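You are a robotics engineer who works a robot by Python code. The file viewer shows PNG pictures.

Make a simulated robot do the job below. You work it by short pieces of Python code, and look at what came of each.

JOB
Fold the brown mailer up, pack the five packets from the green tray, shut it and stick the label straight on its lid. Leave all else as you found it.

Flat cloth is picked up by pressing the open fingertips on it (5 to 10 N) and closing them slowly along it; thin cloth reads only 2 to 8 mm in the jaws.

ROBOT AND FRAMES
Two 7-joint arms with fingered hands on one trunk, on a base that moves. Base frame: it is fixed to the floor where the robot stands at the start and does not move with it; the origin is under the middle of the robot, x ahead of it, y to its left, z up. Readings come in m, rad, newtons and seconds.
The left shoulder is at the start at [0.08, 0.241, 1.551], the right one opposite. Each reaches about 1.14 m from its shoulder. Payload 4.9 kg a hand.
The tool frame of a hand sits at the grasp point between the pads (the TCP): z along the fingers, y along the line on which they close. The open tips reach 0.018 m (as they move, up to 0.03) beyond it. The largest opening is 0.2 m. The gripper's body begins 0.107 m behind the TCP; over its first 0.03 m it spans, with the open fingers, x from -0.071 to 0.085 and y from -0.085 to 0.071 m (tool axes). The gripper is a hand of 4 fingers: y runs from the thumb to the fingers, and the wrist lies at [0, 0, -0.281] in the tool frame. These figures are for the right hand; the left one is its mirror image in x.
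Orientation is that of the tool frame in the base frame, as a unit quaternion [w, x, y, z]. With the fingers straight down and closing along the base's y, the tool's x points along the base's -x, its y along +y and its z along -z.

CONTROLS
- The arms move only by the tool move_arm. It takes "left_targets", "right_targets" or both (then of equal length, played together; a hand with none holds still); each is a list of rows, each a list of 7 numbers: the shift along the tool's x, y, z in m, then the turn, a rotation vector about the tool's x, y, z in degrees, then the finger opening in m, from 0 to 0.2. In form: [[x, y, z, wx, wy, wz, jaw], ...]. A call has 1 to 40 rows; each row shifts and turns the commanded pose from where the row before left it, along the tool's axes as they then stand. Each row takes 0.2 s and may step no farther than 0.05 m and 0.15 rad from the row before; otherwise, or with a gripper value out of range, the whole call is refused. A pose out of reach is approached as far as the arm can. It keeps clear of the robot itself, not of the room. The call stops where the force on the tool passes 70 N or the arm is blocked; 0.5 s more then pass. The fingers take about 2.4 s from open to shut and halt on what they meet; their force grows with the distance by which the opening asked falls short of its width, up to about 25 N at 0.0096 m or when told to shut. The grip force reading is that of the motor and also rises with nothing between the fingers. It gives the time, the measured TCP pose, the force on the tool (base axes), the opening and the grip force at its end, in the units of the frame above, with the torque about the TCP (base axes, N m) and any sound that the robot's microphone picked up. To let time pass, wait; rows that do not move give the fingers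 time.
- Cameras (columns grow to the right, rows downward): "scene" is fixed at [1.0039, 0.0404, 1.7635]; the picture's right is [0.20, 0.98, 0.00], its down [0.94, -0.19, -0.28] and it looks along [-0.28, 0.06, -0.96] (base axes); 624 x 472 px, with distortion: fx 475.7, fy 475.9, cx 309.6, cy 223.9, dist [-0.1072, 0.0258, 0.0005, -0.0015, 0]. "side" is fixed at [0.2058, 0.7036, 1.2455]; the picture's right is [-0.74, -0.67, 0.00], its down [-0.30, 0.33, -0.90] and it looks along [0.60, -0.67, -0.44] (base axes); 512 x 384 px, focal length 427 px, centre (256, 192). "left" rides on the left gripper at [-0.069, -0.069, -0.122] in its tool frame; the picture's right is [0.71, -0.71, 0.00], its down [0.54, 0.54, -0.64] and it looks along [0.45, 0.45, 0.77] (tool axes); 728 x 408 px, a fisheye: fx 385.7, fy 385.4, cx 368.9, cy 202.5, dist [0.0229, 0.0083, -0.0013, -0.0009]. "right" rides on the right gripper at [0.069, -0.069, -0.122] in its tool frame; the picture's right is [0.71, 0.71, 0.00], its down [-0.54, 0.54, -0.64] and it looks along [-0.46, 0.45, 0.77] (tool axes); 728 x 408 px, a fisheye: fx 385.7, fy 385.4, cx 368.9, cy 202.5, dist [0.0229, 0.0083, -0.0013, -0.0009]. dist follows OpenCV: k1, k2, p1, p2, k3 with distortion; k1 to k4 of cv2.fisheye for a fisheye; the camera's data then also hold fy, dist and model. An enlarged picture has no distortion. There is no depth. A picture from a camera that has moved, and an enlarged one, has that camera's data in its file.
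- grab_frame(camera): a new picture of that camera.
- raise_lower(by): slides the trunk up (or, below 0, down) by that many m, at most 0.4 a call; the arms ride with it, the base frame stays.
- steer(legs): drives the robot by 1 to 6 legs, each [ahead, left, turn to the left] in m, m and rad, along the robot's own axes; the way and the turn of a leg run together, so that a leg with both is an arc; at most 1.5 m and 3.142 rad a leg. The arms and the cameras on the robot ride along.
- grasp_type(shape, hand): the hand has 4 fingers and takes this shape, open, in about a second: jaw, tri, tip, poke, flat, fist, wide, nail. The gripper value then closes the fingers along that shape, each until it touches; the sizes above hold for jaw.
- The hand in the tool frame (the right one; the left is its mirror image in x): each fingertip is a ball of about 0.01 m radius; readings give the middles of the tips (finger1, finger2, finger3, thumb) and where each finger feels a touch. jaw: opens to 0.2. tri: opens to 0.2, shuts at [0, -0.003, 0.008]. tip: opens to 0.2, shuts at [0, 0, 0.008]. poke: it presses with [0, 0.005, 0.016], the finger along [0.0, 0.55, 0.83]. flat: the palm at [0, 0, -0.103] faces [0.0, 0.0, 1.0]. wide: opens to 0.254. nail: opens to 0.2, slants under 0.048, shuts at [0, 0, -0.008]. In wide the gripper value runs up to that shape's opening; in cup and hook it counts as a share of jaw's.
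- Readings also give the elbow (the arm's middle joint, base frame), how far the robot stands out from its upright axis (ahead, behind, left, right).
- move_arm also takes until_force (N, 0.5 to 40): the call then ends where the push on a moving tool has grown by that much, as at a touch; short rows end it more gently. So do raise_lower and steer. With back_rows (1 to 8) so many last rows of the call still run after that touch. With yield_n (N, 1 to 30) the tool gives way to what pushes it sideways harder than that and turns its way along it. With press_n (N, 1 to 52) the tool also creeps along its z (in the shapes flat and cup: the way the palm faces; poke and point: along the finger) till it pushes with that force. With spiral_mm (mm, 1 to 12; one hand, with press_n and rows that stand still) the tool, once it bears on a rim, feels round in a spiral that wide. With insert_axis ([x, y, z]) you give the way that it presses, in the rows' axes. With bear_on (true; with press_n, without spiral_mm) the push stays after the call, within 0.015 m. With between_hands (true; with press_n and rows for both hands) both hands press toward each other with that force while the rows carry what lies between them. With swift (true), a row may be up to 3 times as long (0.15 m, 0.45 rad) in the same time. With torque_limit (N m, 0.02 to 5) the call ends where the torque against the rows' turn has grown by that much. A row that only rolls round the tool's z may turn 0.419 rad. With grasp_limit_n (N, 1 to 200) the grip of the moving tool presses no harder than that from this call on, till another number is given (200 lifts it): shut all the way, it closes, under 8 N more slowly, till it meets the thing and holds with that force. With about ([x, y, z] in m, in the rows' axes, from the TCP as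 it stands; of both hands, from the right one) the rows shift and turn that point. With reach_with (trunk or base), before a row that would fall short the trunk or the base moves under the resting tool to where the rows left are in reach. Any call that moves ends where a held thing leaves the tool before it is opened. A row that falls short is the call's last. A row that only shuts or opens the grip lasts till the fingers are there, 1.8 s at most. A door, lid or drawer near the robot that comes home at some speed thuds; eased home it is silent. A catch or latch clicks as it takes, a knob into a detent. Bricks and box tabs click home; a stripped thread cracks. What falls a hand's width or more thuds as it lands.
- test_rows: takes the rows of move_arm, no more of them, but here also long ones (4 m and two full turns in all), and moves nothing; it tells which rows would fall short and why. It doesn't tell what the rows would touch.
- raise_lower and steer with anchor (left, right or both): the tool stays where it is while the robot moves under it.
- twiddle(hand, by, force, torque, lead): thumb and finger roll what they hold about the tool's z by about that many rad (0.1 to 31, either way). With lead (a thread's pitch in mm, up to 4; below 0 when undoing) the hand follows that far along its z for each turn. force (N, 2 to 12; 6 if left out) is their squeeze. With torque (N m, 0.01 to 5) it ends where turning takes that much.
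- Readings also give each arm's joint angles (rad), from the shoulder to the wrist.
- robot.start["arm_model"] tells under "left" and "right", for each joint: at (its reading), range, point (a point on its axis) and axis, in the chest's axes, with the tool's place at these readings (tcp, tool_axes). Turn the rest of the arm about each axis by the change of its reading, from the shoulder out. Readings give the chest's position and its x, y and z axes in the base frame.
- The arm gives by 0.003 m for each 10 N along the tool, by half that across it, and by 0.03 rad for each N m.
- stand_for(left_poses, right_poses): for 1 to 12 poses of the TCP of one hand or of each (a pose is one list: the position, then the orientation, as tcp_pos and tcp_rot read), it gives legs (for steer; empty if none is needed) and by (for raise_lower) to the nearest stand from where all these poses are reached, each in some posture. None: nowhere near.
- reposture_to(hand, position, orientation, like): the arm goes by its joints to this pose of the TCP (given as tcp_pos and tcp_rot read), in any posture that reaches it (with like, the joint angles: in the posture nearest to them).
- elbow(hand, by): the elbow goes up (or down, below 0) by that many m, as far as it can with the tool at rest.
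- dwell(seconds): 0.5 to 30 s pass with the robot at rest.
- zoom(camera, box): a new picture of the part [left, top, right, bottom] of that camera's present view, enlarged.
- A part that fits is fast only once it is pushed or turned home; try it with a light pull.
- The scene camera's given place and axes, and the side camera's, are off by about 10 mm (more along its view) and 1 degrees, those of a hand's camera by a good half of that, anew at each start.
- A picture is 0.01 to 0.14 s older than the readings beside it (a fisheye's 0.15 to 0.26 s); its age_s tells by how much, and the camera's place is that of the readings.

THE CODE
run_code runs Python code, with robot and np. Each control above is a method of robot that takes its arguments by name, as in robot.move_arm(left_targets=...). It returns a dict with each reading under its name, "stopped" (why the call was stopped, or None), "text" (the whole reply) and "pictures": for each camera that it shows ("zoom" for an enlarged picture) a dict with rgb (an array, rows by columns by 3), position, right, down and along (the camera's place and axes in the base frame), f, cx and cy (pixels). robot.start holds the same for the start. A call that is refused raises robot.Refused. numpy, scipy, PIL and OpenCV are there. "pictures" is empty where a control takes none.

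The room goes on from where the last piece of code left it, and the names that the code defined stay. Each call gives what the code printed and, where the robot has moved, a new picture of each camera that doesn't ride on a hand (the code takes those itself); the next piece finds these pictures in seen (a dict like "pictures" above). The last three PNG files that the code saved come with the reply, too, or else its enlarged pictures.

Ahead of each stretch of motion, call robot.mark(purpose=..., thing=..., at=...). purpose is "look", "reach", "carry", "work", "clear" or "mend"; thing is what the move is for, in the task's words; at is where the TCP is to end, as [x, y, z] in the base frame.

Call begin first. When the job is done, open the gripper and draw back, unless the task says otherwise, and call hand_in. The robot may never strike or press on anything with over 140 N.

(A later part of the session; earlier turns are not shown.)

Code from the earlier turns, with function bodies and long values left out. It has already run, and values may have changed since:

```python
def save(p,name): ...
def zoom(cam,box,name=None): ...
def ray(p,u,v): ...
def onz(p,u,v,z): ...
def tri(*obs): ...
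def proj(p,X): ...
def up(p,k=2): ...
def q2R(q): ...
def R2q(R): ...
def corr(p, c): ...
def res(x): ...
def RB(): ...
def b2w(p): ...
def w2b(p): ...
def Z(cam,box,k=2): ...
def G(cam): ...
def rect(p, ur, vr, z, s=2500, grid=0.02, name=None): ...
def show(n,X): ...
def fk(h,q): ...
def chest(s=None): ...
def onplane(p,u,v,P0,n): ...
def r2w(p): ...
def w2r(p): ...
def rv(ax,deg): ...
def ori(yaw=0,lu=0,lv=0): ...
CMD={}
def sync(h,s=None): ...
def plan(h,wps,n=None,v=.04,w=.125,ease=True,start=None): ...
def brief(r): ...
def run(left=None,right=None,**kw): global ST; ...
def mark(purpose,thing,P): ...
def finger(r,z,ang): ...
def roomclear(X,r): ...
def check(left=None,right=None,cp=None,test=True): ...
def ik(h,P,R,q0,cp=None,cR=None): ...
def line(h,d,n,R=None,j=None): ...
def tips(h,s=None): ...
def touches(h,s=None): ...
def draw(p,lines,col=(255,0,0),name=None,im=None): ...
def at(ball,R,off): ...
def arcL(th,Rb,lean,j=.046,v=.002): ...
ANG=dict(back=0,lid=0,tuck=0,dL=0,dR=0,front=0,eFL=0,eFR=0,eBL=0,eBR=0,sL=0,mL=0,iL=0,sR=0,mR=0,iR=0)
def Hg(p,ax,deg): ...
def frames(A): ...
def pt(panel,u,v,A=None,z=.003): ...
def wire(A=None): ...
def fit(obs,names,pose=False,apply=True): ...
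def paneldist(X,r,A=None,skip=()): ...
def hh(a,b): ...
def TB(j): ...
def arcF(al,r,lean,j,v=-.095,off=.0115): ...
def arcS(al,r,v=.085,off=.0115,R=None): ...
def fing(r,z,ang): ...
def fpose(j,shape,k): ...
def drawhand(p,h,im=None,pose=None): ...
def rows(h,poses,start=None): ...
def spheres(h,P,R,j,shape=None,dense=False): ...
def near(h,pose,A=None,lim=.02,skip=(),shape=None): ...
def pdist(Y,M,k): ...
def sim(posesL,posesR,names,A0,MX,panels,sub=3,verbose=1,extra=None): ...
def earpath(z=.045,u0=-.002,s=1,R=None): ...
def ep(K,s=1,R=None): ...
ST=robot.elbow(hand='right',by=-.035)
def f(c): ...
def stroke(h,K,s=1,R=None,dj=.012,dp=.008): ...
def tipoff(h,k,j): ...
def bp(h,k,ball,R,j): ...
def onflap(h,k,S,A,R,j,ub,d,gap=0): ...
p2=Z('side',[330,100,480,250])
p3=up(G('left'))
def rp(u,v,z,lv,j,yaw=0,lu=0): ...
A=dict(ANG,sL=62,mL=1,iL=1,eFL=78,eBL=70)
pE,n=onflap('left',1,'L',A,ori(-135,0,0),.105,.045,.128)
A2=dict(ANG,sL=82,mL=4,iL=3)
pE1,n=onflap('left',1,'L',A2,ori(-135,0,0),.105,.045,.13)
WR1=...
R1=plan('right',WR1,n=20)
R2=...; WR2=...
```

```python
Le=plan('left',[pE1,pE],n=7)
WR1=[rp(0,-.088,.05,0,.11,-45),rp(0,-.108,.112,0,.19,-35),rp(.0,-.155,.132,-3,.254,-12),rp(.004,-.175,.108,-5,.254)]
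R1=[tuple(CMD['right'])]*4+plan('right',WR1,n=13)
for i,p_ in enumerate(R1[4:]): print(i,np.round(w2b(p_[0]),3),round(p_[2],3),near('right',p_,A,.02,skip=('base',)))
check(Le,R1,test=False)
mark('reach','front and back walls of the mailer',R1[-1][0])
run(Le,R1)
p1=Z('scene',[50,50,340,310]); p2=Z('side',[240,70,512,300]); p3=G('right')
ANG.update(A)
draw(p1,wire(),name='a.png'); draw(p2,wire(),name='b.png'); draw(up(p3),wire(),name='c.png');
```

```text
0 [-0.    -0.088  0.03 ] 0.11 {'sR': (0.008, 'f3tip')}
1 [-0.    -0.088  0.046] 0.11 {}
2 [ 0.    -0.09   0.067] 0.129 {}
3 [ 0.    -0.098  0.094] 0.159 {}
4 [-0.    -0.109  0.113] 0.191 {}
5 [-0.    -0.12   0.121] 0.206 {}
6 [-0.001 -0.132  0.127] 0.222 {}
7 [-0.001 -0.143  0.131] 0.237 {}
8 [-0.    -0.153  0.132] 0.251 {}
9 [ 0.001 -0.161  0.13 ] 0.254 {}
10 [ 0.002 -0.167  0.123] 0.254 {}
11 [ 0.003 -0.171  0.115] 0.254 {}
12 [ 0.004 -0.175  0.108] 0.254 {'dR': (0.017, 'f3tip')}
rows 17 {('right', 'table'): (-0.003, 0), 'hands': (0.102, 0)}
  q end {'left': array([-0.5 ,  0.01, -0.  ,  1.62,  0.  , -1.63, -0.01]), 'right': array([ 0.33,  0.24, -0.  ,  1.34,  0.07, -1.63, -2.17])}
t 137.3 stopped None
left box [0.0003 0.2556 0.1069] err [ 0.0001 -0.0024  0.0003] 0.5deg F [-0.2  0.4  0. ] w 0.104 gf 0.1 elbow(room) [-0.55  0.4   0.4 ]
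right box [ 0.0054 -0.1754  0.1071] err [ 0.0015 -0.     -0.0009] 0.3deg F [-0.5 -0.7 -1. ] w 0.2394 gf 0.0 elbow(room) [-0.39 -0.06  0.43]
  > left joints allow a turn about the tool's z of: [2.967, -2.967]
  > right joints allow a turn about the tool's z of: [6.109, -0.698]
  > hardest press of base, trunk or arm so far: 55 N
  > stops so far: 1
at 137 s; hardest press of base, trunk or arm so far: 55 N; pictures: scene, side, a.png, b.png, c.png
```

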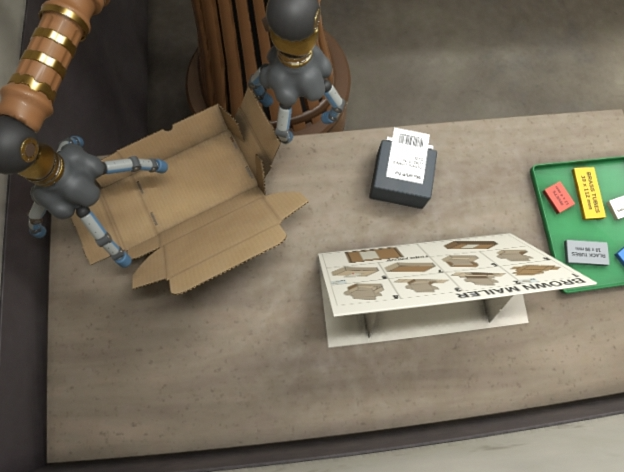

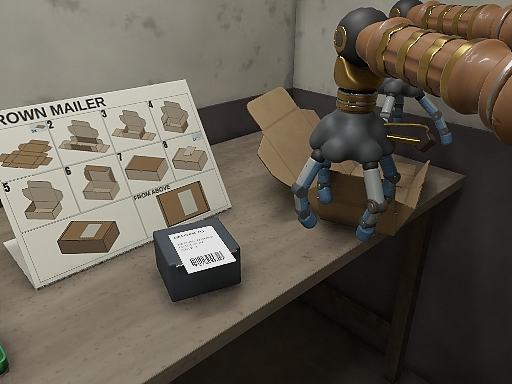

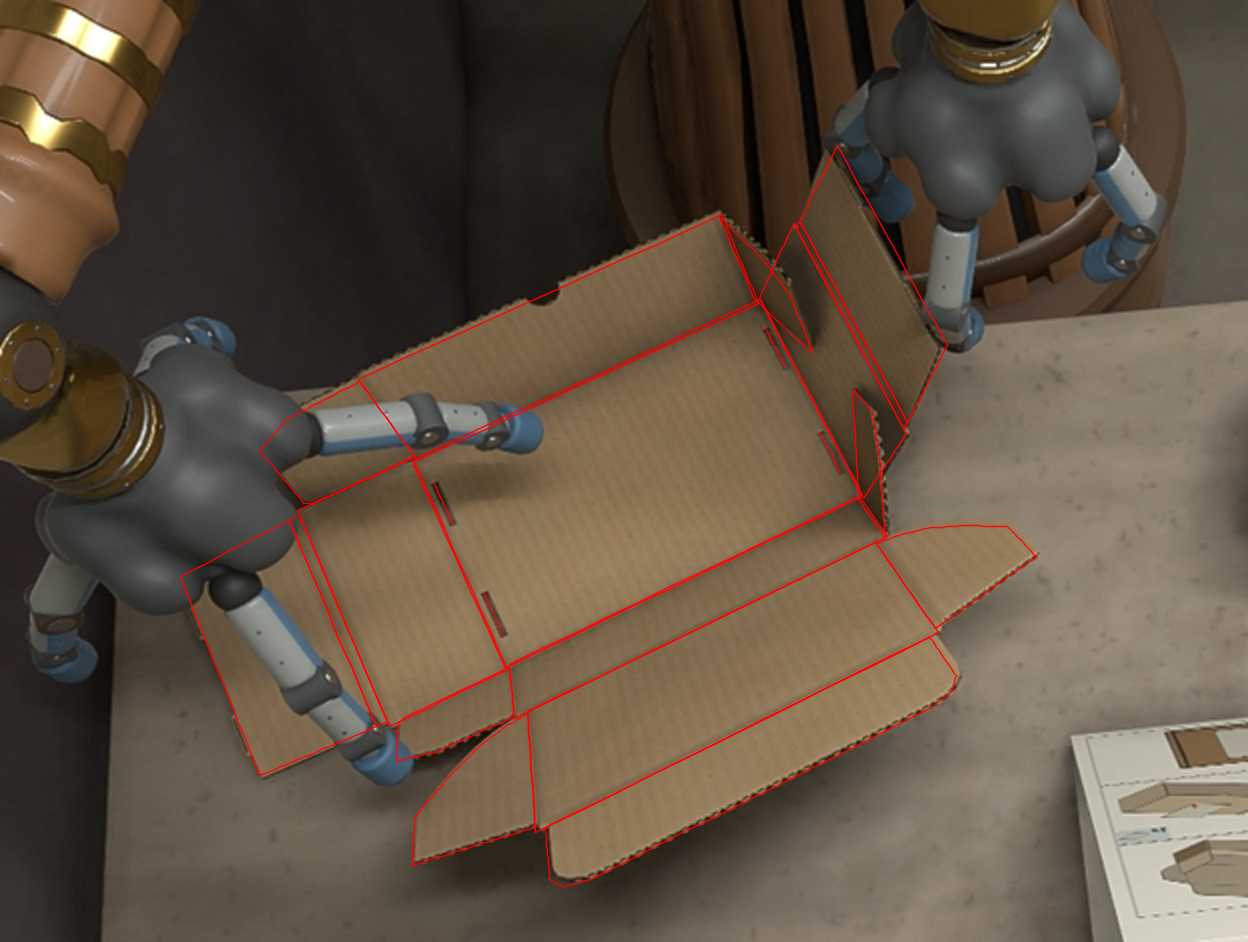

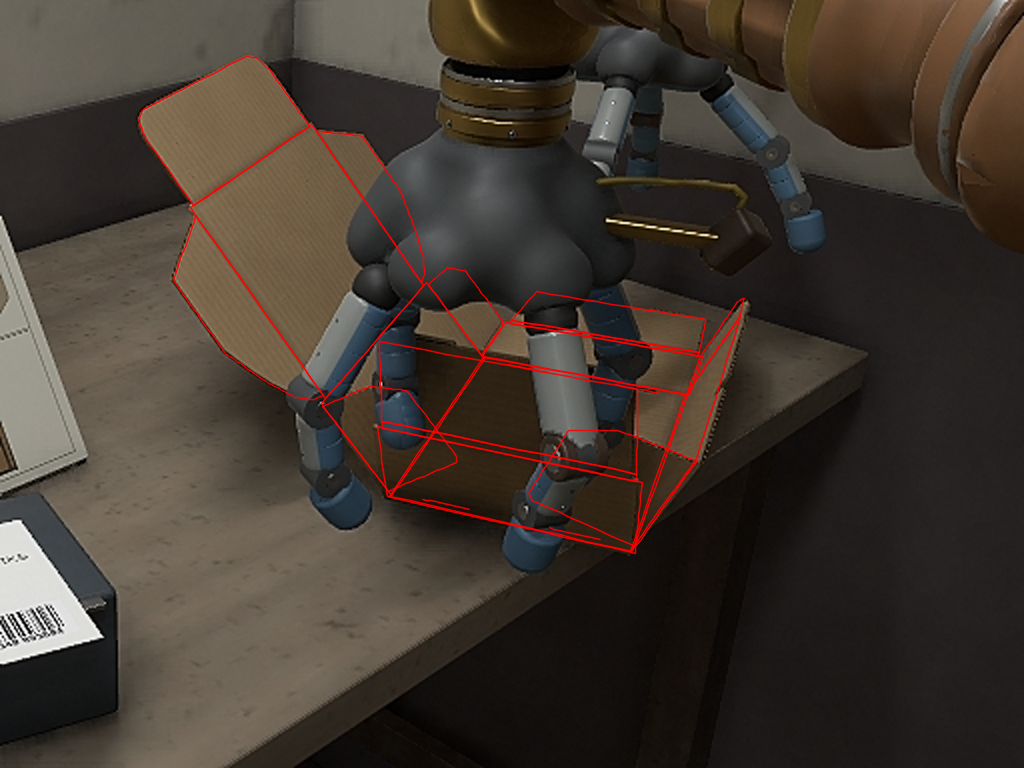

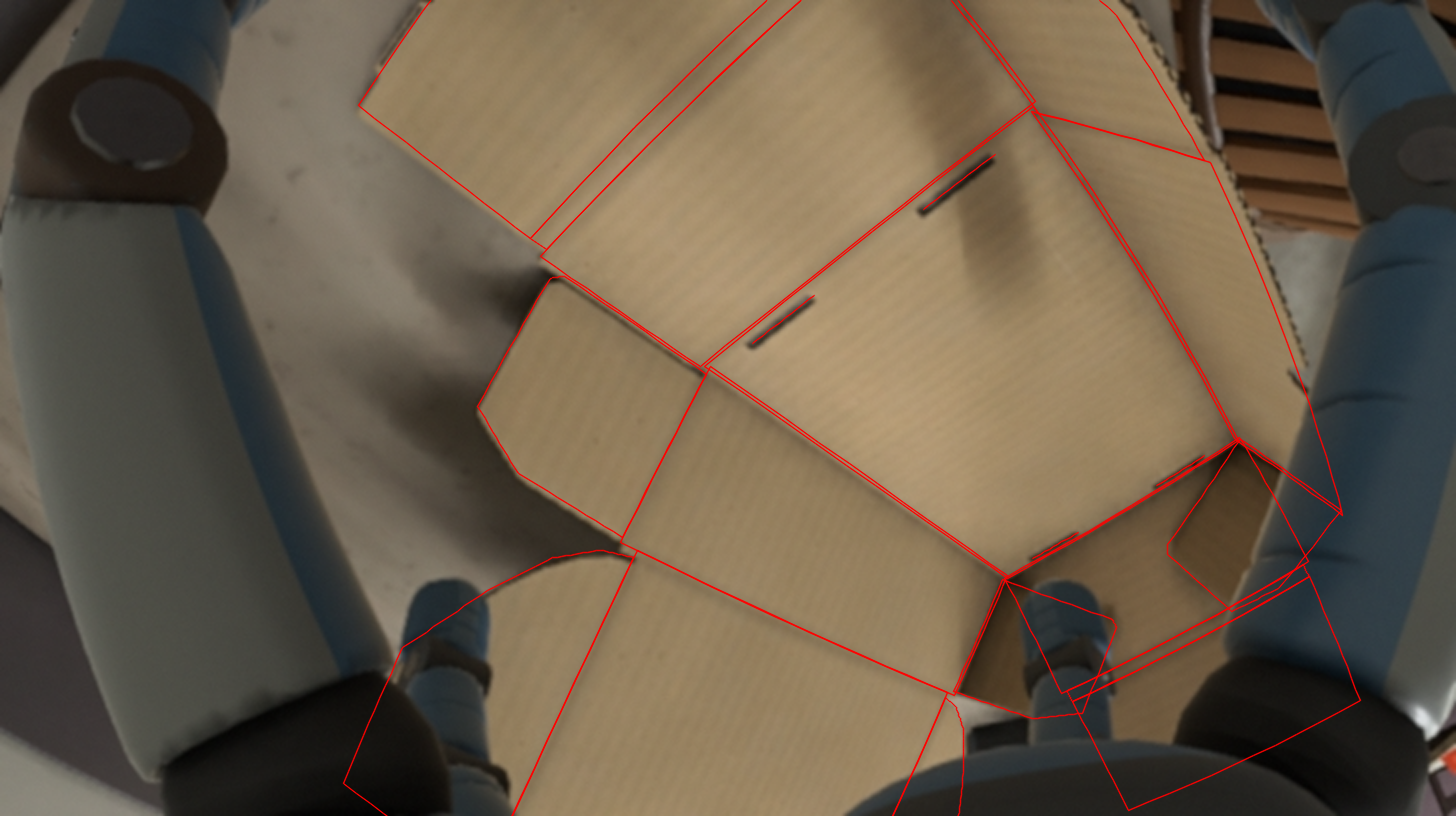

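```python
R2=plan('right',[rp(.006,-.171,.06,-7,.254),rp(.006,-.156,.042,-10,.254),rp(.004,-.153,.045,-13,.225),rp(.002,-.153,.049,-17,.195)],n=11,ease=False)
for i,p_ in enumerate(R2): print(i,np.round(w2b(p_[0]),3),round(p_[2],3),near('right',p_,ANG,.008,skip=('base',)))
mark('work','front and back walls of the mailer',R2[-1][0])
run(None,R2,grasp_limit_n=1.2)
print(np.round(ST['right_fingertips'],4))
p1=Z('scene',[20,50,340,310]); p3=G('right')
draw(p1,wire(),name='a.png'); save(drawhand(up(p3),'right',im=draw(up(p3),wire()),pose=CMD['right']),'c.png')
```

```text
0 [ 0.004 -0.175  0.097] 0.254 {}
1 [ 0.005 -0.174  0.086] 0.254 {'dR': (0.007, 'f3tip')}
2 [ 0.005 -0.173  0.076] 0.254 {'dR': (0.006, 'f3tip')}
3 [ 0.006 -0.172  0.067] 0.254 {'dR': (0.007, 'f3tip')}
4 [ 0.006 -0.17   0.058] 0.254 {}
5 [ 0.006 -0.163  0.048] 0.254 {'eBR': (0.006, 'f3d2'), 'eFR': (0.005, 'f1dip')}
6 [ 0.006 -0.156  0.042] 0.254 {'dR': (0.007, 'f3d1'), 'eBR': (0.002, 'f3d1'), 'eFR': (0.002, 'f1dip')}
7 [ 0.005 -0.154  0.043] 0.239 {'eBR': (-0.006, 'f3d2'), 'eFR': (-0.002, 'f1m2'), 'iR': (0.006, 'thtip')}
8 [ 0.004 -0.153  0.045] 0.222 {'eBR': (-0.012, 'f3d2'), 'eFR': (-0.005, 'f1dip'), 'iR': (-0.0, 'thtip')}
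9 [ 0.003 -0.153  0.047] 0.209 {'eBR': (-0.009, 'f3d2'), 'eFR': (-0.007, 'f1dip'), 'iR': (-0.003, 'thtip')}
10 [ 0.002 -0.153  0.049] 0.195 {'eBR': (-0.01, 'f3tip'), 'eFR': (-0.011, 'f1dip'), 'iR': (-0.004, 'thtip')}
t 140.1 stopped None
left box [0.0002 0.2556 0.1068] err [ 0.     -0.0024  0.0002] 0.5deg F [ 1.1  1.  -0.2] w 0.104 gf 0.1 elbow(room) [-0.55  0.4   0.4 ]
right box [ 0.0041 -0.1548  0.0495] err [ 0.0026 -0.0012  0.0005] 1.1deg F [ 0.1 -2.5  5.6] w 0.2203 gf 1.4 elbow(room) [-0.36 -0.07  0.44]
  > right_touch: [-, -, -, [0.0013, -0.1217, 0.0144]]
  > right joints allow a turn about the tool's z of: [5.934, -0.698]
  > hardest press of base, trunk or arm so far: 55 N
  > stops so far: 1
[[ 0.1251 -0.0005 -0.0021]
 [-0.0005  0.1101  0.0075]
 [-0.1322  0.0001 -0.0056]
 [-0.0004 -0.1128  0.0057]]
at 140 s; hardest press of base, trunk or arm so far: 55 N; pictures: scene, side, a.png, c.png
```

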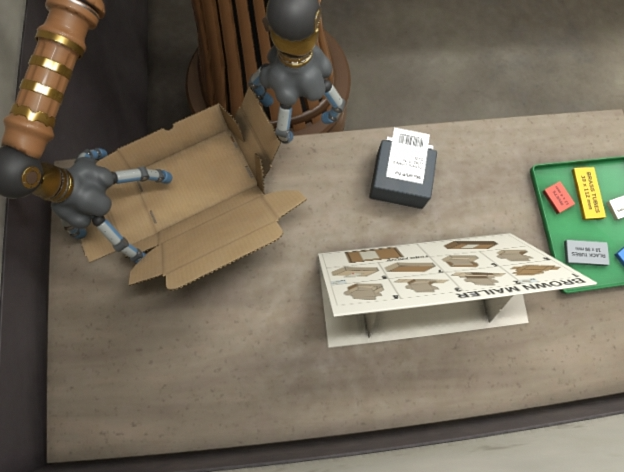

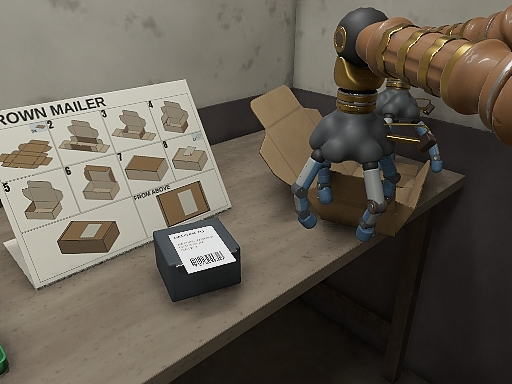

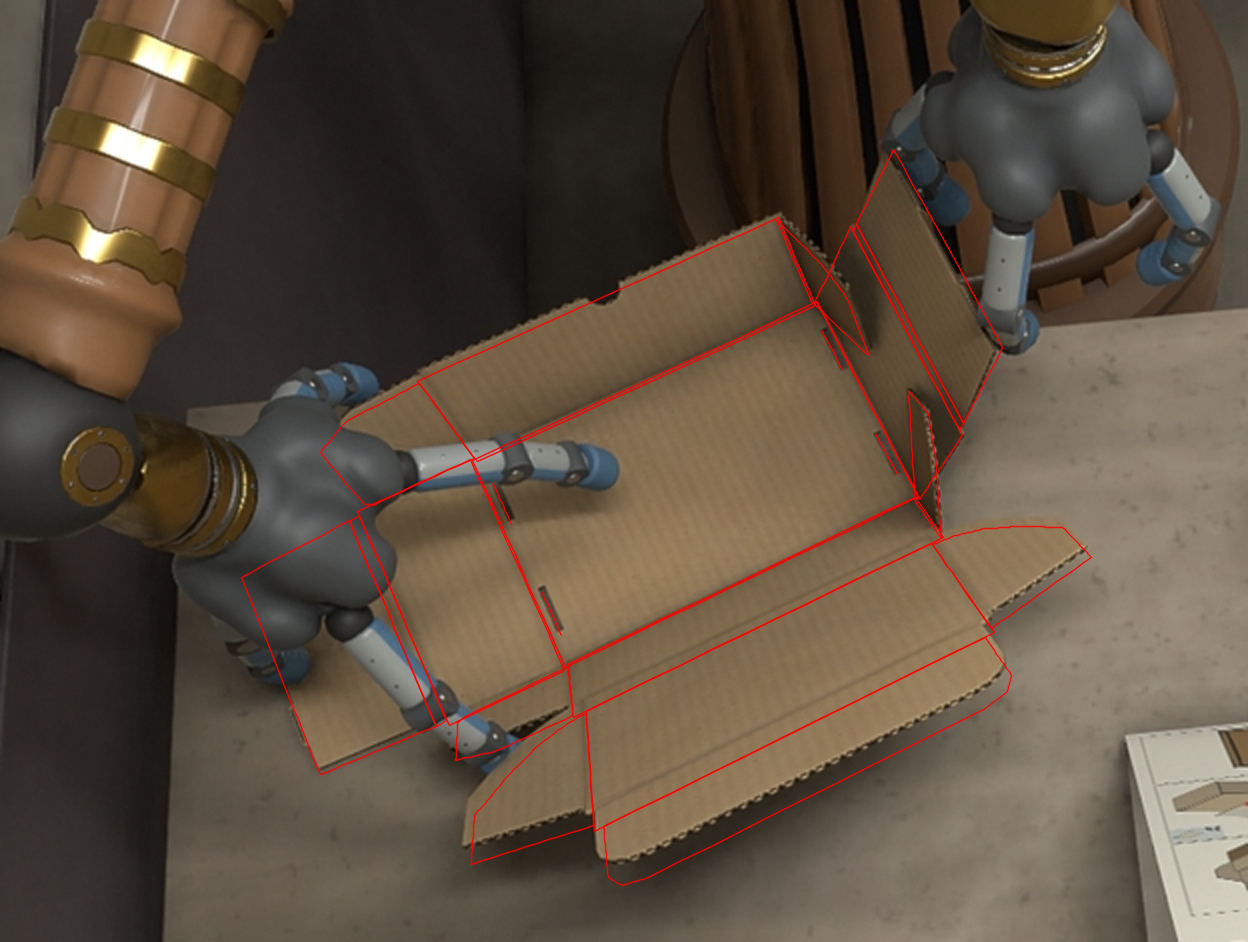

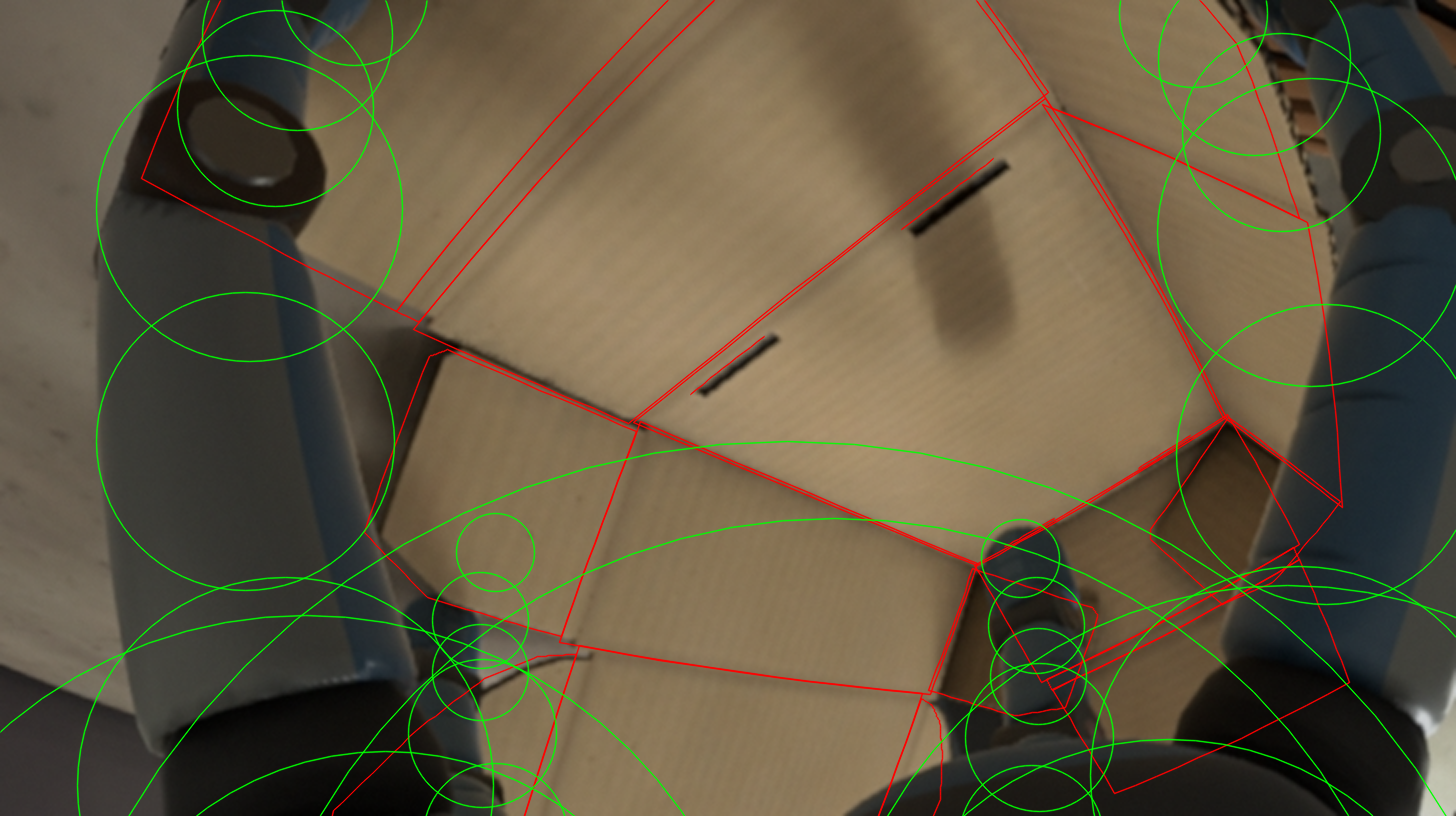

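```python
R2=plan('right',[rp(.002,-.153,.05,-14,.19)],n=4,ease=False); R2+= [R2[-1]]*2
run(None,R2,grasp_limit_n=3)
print(np.round(ST['right_fingertips'],4))
p1=Z('scene',[20,50,340,310]); p3=G('right')
draw(p1,wire(),name='a.png'); save(drawhand(up(p3),'right',im=draw(up(p3),wire()),pose=CMD['right']),'c.png')
```

```text
t 143.8 stopped stopped in row 5 (right hand): the held thing left the tool; the commanded pose is now the measured one
left box [0.0003 0.2556 0.1069] err [ 0.0001 -0.0024  0.0003] 0.5deg F [0.5 0.9 0.4] w 0.104 gf 0.1 elbow(room) [-0.55  0.4   0.4 ]
right box [ 0.003  -0.1524  0.0491] err [0. 0. 0.] 0.0deg F [ 1.  -0.1  0.4] w 0.2146 gf 2.7 elbow(room) [-0.36 -0.07  0.44]
  > right_touch: [[0.107, -0.0002, -0.0181], -, [-0.116, -0.0002, -0.0078], -]
  > right joints allow a turn about the tool's z of: [5.934, -0.698]
  > hardest press of base, trunk or arm so far: 55 N
  > stops so far: 1
  > stopped in row 5 (right hand): the held thing left the tool; the commanded pose is now the measured one
[[ 0.1169 -0.0007  0.0017]
 [ 0.      0.1     0.0096]
 [-0.1266  0.0003 -0.0022]
 [-0.0004 -0.1128  0.0057]]
at 144 s; hardest press of base, trunk or arm so far: 55 N; pictures: scene, side, a.png, c.png
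```

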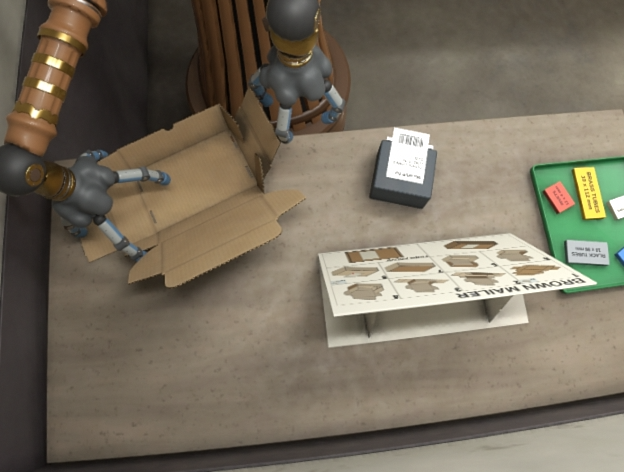

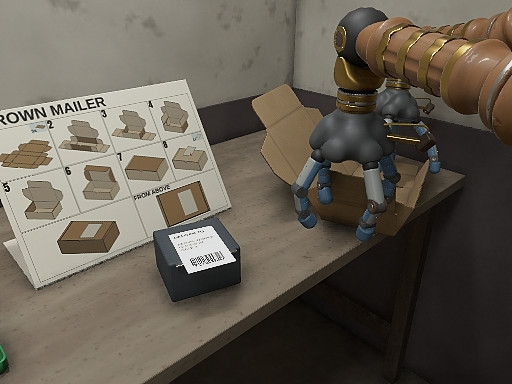

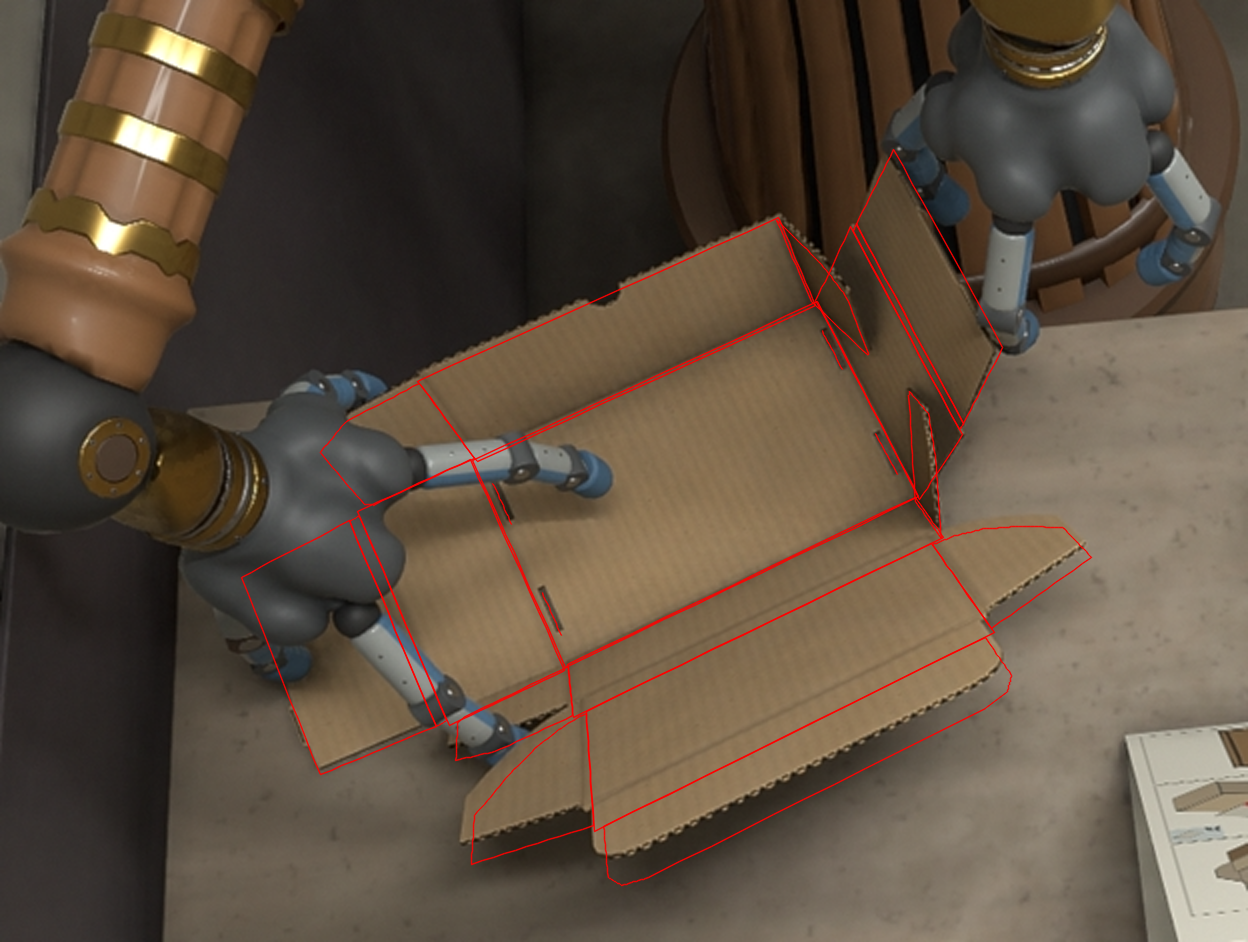

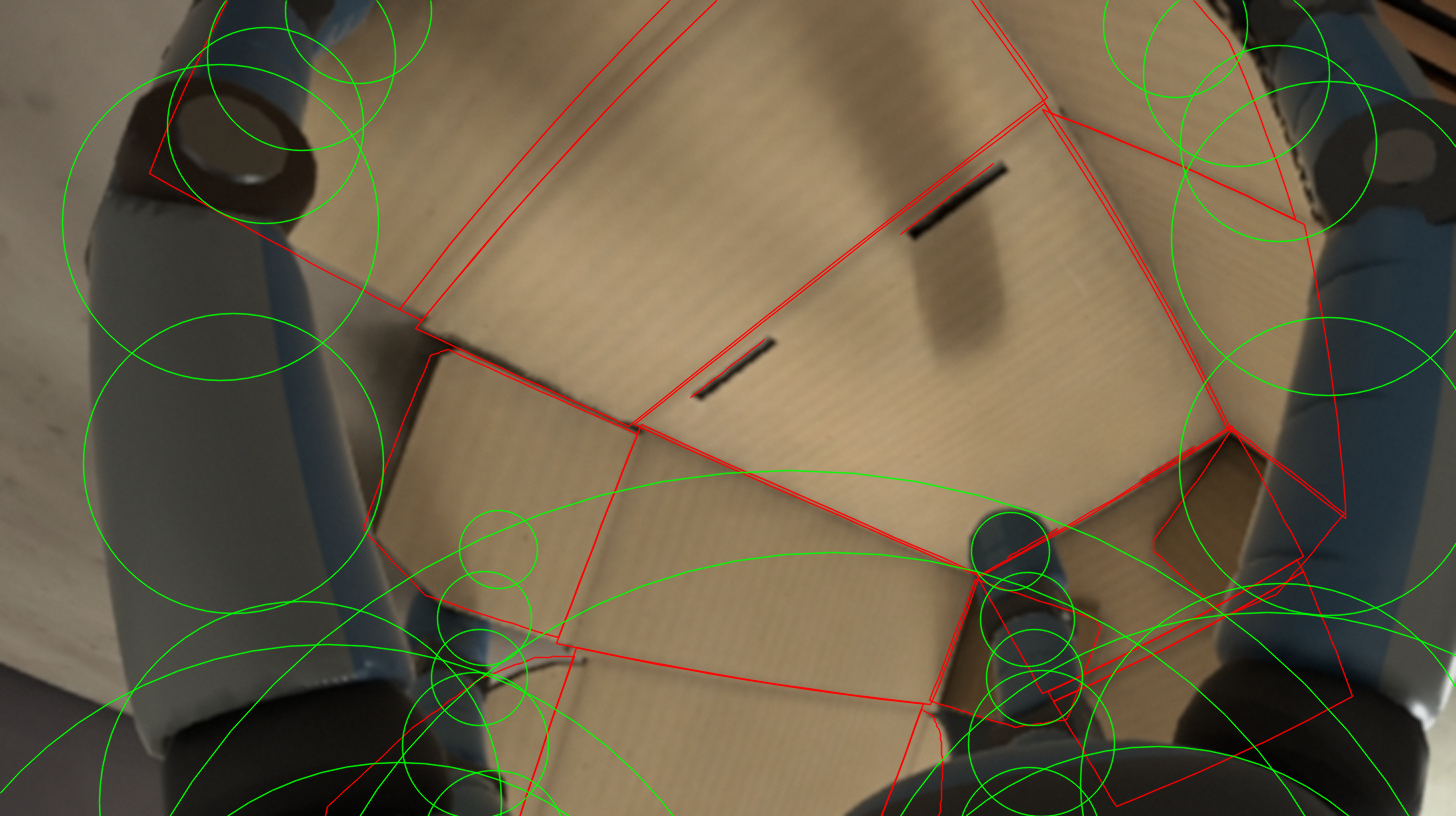

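```python
R2=plan('right',[rp(.001,-.153,.062,-17,.18)],n=6,ease=False)
run(None,R2,grasp_limit_n=4)
print(np.round(ST['right_fingertips'],4))
p1=Z('scene',[20,50,340,310]); p3=G('right')
draw(p1,wire(),name='a.png'); save(drawhand(up(p3),'right',im=draw(up(p3),wire()),pose=CMD['right']),'c.png')
```

```text
t 147.9 stopped None
left box [0.0003 0.2557 0.1069] err [ 0.0001 -0.0023  0.0003] 0.5deg F [-0.2 -0.2 -0.1] w 0.104 gf 0.0 elbow(room) [-0.55  0.4   0.4 ]
right box [ 0.0027 -0.1521  0.0618] err [ 0.0014  0.0013 -0.0002] 0.2deg F [ 0.5 -0.8  0.6] w 0.1925 gf 4.1 elbow(room) [-0.36 -0.07  0.44]
  > left_touch: [[-0.0913, 0.0072, -0.0352], -, -, -]
  > right_touch: [[0.0972, 0.0004, -0.0081], -, [-0.1054, 0.0006, -0.0012], -]
  > right joints allow a turn about the tool's z of: [5.934, -0.698]
  > hardest press of base, trunk or arm so far: 55 N
  > stops so far: 1
[[ 0.1058 -0.0008  0.0085]
 [-0.0006  0.0894  0.0109]
 [-0.1147  0.      0.0041]
 [ 0.0008 -0.1008  0.0106]]
at 148 s; hardest press of base, trunk or arm so far: 55 N; pictures: scene, side, a.png, c.png
```

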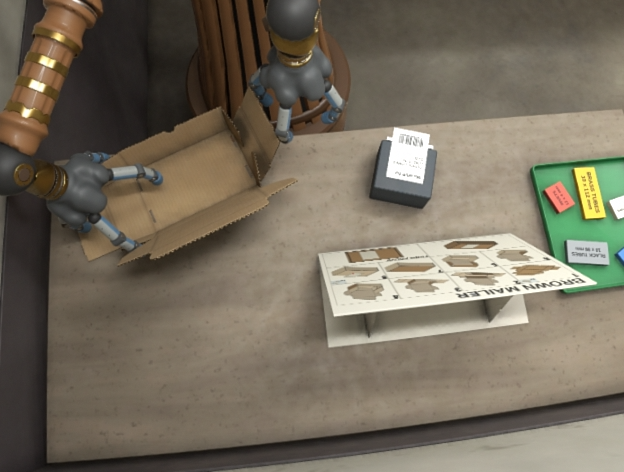

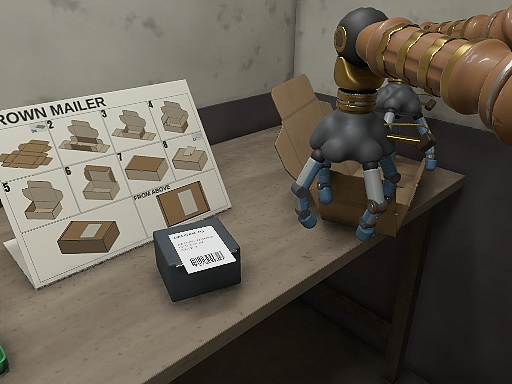

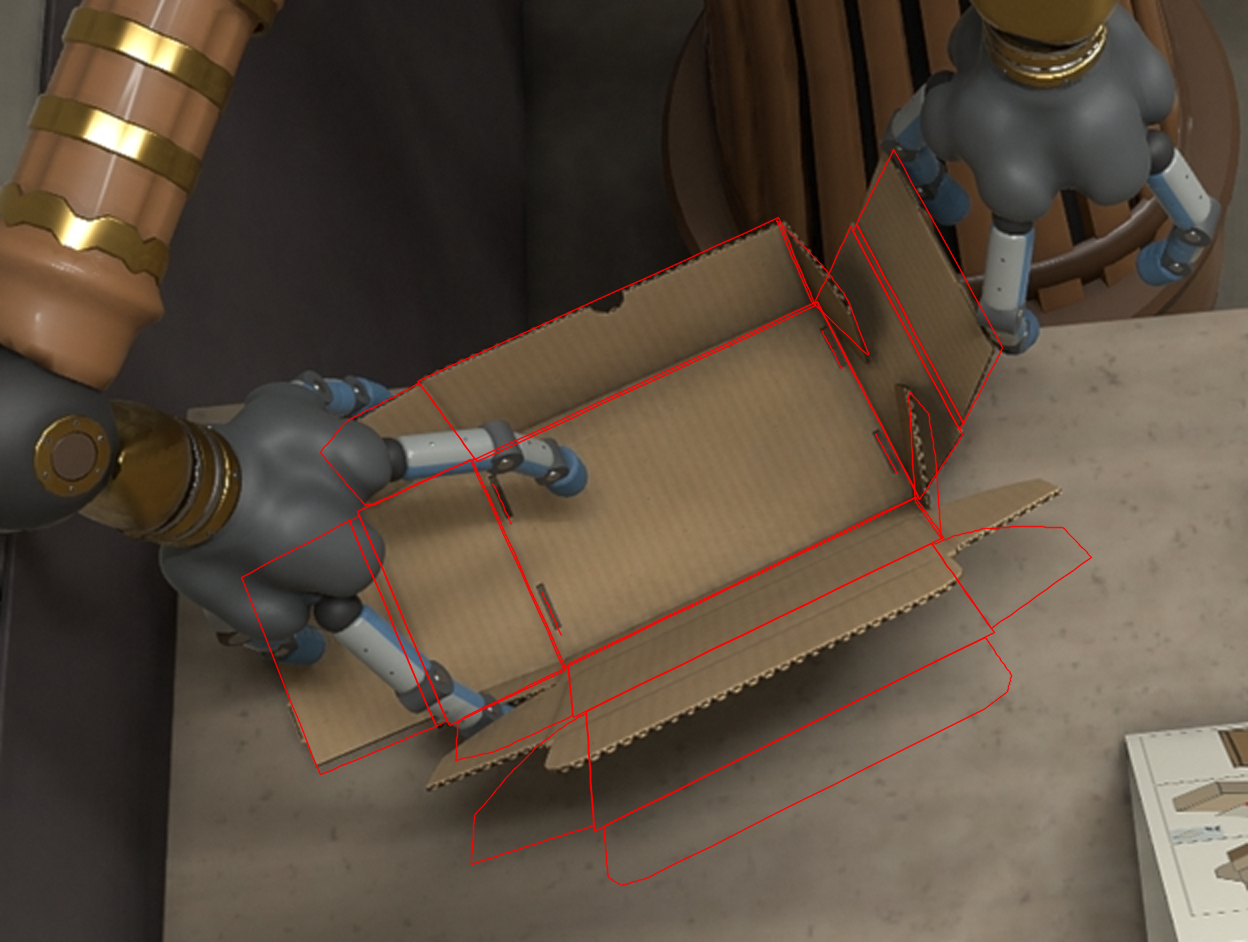

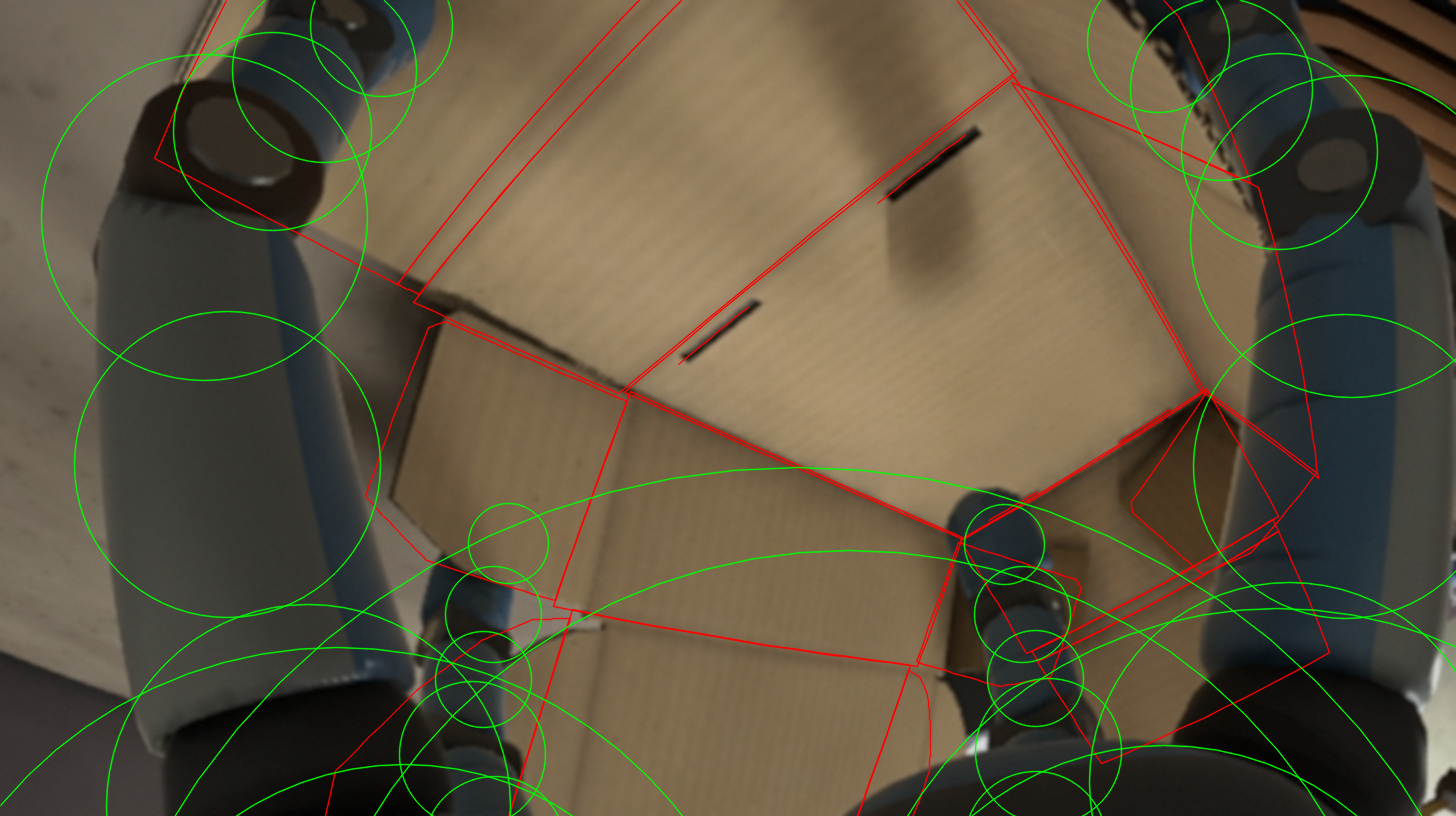

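```python
R2=plan('right',[rp(0,-.153,.064,-22,.15)],n=6,ease=False)
run(None,R2,grasp_limit_n=7)
print(np.round(ST['right_fingertips'],4)); print(tips('right'))
p1=Z('scene',[20,50,340,310]); p3=G('right')
ANG.update(front=80,back=75,lid=0)
draw(p1,wire(),name='a.png'); save(drawhand(up(p3),'right',im=draw(up(p3),wire()),pose=CMD['right']),'c.png')
```

```text
t 150.3 stopped None
left box [0.0003 0.2555 0.1069] err [ 0.0001 -0.0025  0.0003] 0.5deg F [-0.1  0.  -0.4] w 0.1039 gf 0.0 elbow(room) [-0.55  0.39  0.4 ]
right box [ 0.0005 -0.1531  0.0644] err [0.0005 0.0001 0.0004] 0.5deg F [-0.3  0.2 -0.5] w 0.1646 gf 7.3 elbow(room) [-0.34 -0.08  0.45]
  > right_touch: [[0.0826, 0.0005, 0.0097], -, [-0.0902, 0.0008, -0.0066], -]
  > right joints allow a turn about the tool's z of: [5.934, -0.698]
  > hardest press of base, trunk or arm so far: 55 N
  > stops so far: 1
[[ 0.0898  0.0004  0.0108]
 [-0.0007  0.0722  0.0077]
 [-0.0971 -0.0004  0.0108]
 [ 0.0007 -0.0853  0.0103]]
[[-0.0893 -0.1483  0.0543]
 [ 0.0013 -0.0834  0.0848]
 [ 0.0976 -0.1496  0.0545]
 [-0.0003 -0.228   0.0223]]
at 151 s; hardest press of base, trunk or arm so far: 55 N; pictures: scene, side, a.png, c.png
```

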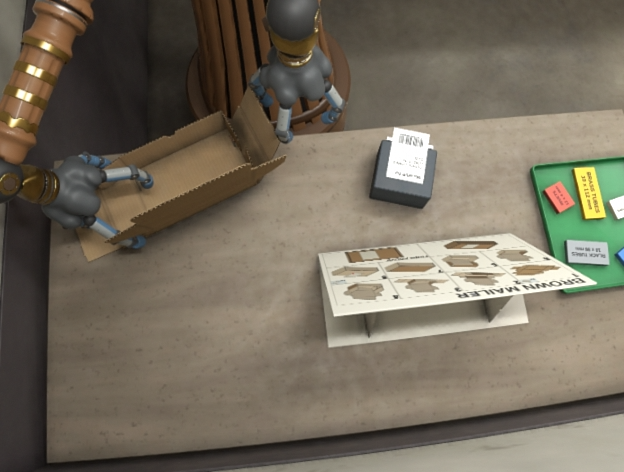

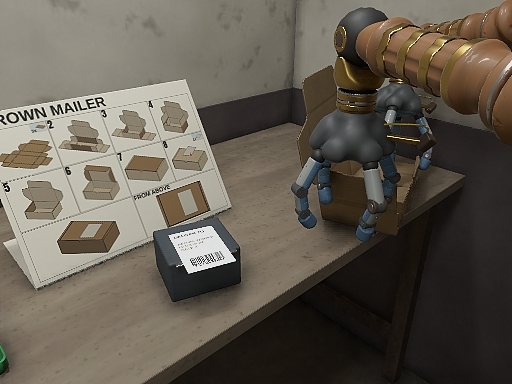

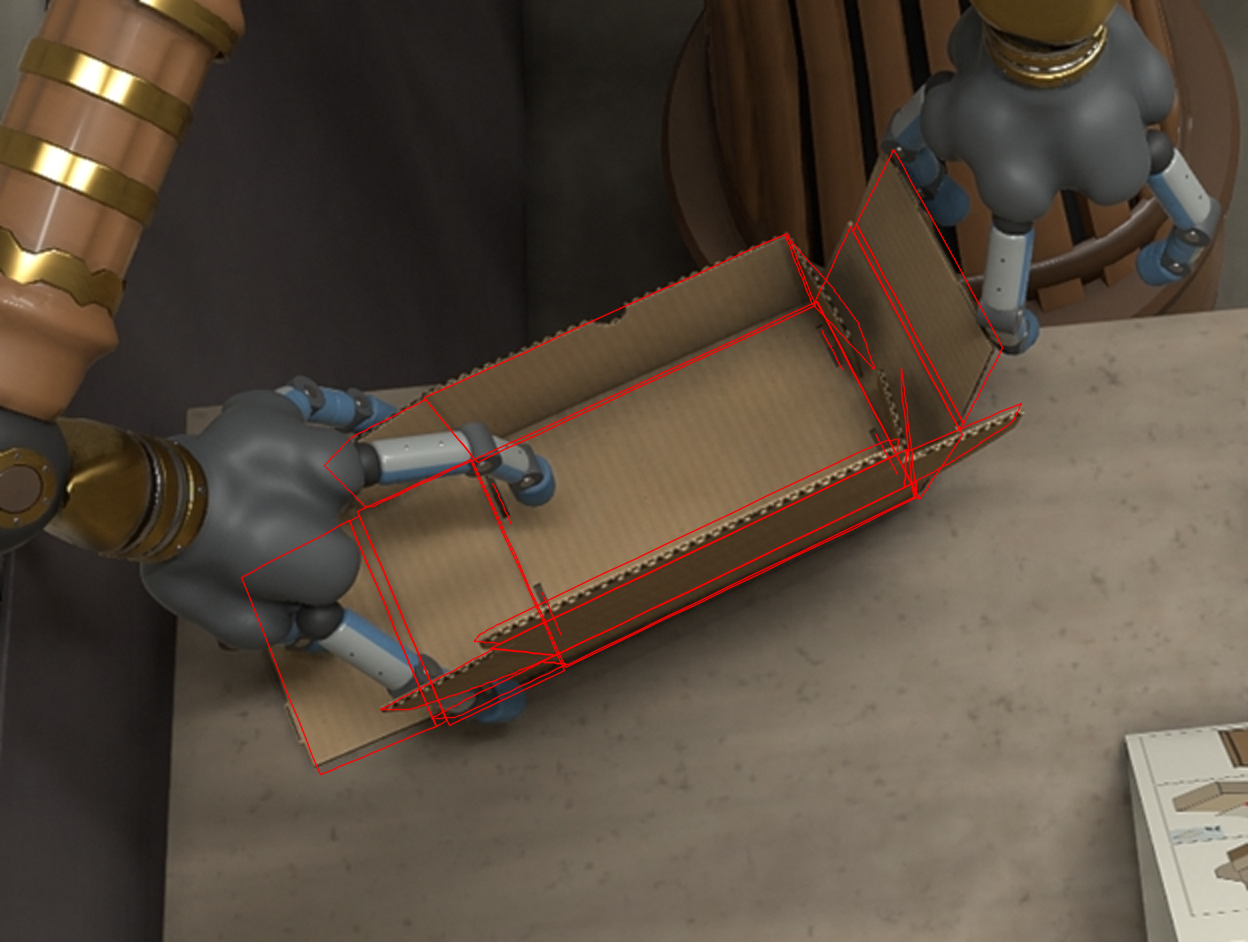

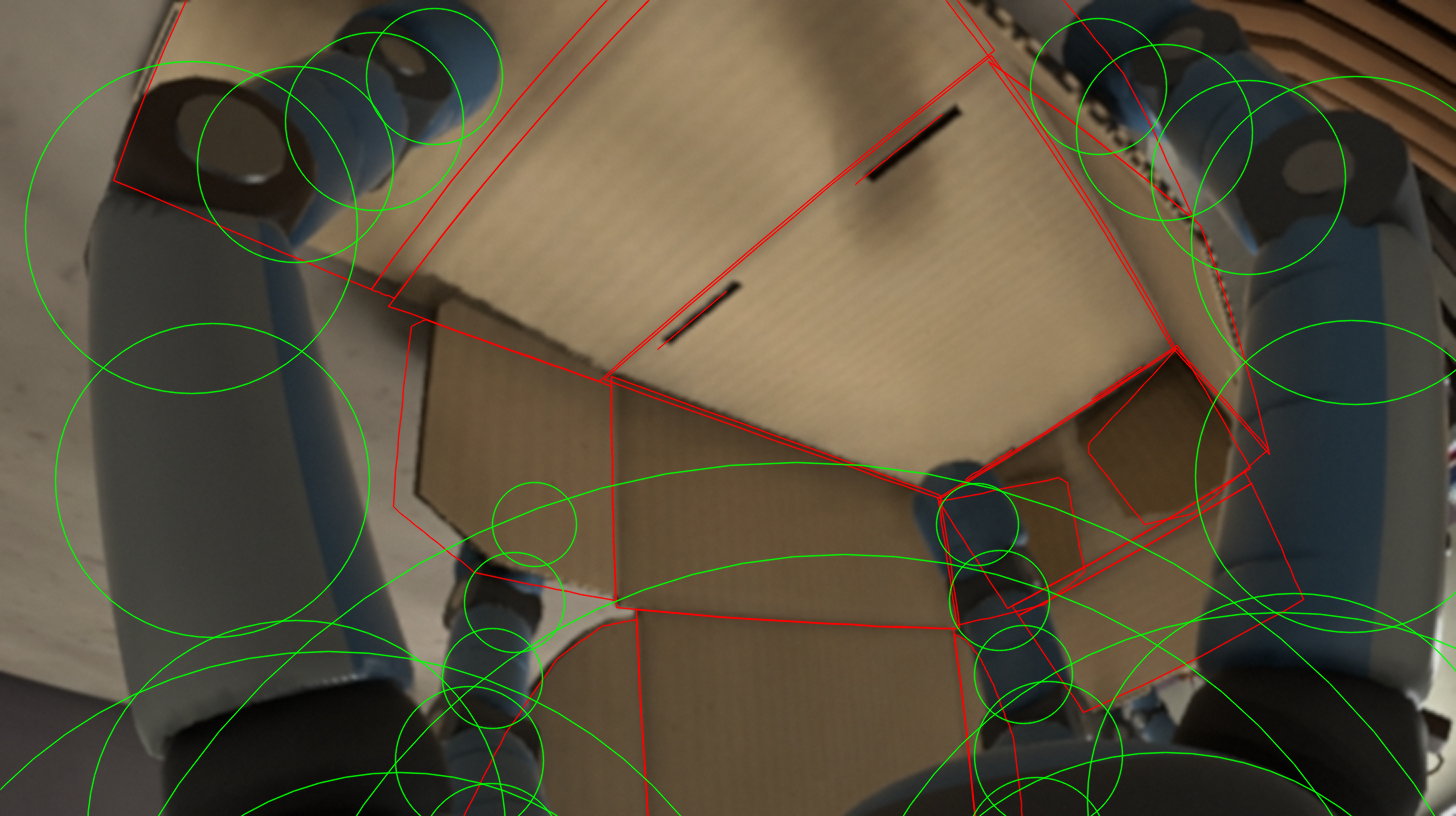

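```python
R2=plan('right',[rp(-.001,-.154,.057,-24,.135)],n=6,ease=False)
run(None,R2,grasp_limit_n=10)
print(np.round(ST['right_fingertips'],4)); print(tips('right'))
p1=Z('scene',[20,50,340,310]); p3=G('right')
ANG.update(front=86,back=84,lid=0,eFR=10,eBR=10,eFL=86,eBL=85)
draw(p1,wire(),name='a.png'); save(drawhand(up(p3),'right',im=draw(up(p3),wire()),pose=CMD['right']),'c.png')
```

```text
t 153.1 stopped None
left box [0.0002 0.2556 0.1068] err [ 0.     -0.0024  0.0002] 0.5deg F [-1.   0.7 -0.7] w 0.1039 gf 0.0 elbow(room) [-0.55  0.39  0.4 ]
right box [-0.0005 -0.1543  0.056 ] err [ 0.0006 -0.0002 -0.001 ] 0.4deg F [-0.3 -0.3  0.8] w 0.1373 gf 0.0 elbow(room) [-0.33 -0.09  0.45]
  > left_touch: [[-0.0898, 0.0086, -0.0354], -, -, -]
  > right_touch: [[0.0716, 0.0022, 0.0088], -, [-0.0732, 0.0017, 0.0076], -]
  > right joints allow a turn about the tool's z of: [5.934, -0.524]
  > hardest press of base, trunk or arm so far: 55 N
  > stops so far: 1
[[ 0.078   0.0004  0.0076]
 [ 0.0003  0.0771  0.008 ]
 [-0.0808 -0.0003  0.0079]
 [-0.0007 -0.0761  0.008 ]]
[[-0.0785 -0.1507  0.049 ]
 [-0.0007 -0.0808  0.0805]
 [ 0.0803 -0.1515  0.0489]
 [ 0.0002 -0.2204  0.0173]]
at 153 s; hardest press of base, trunk or arm so far: 55 N; pictures: scene, side, a.png, c.png
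```

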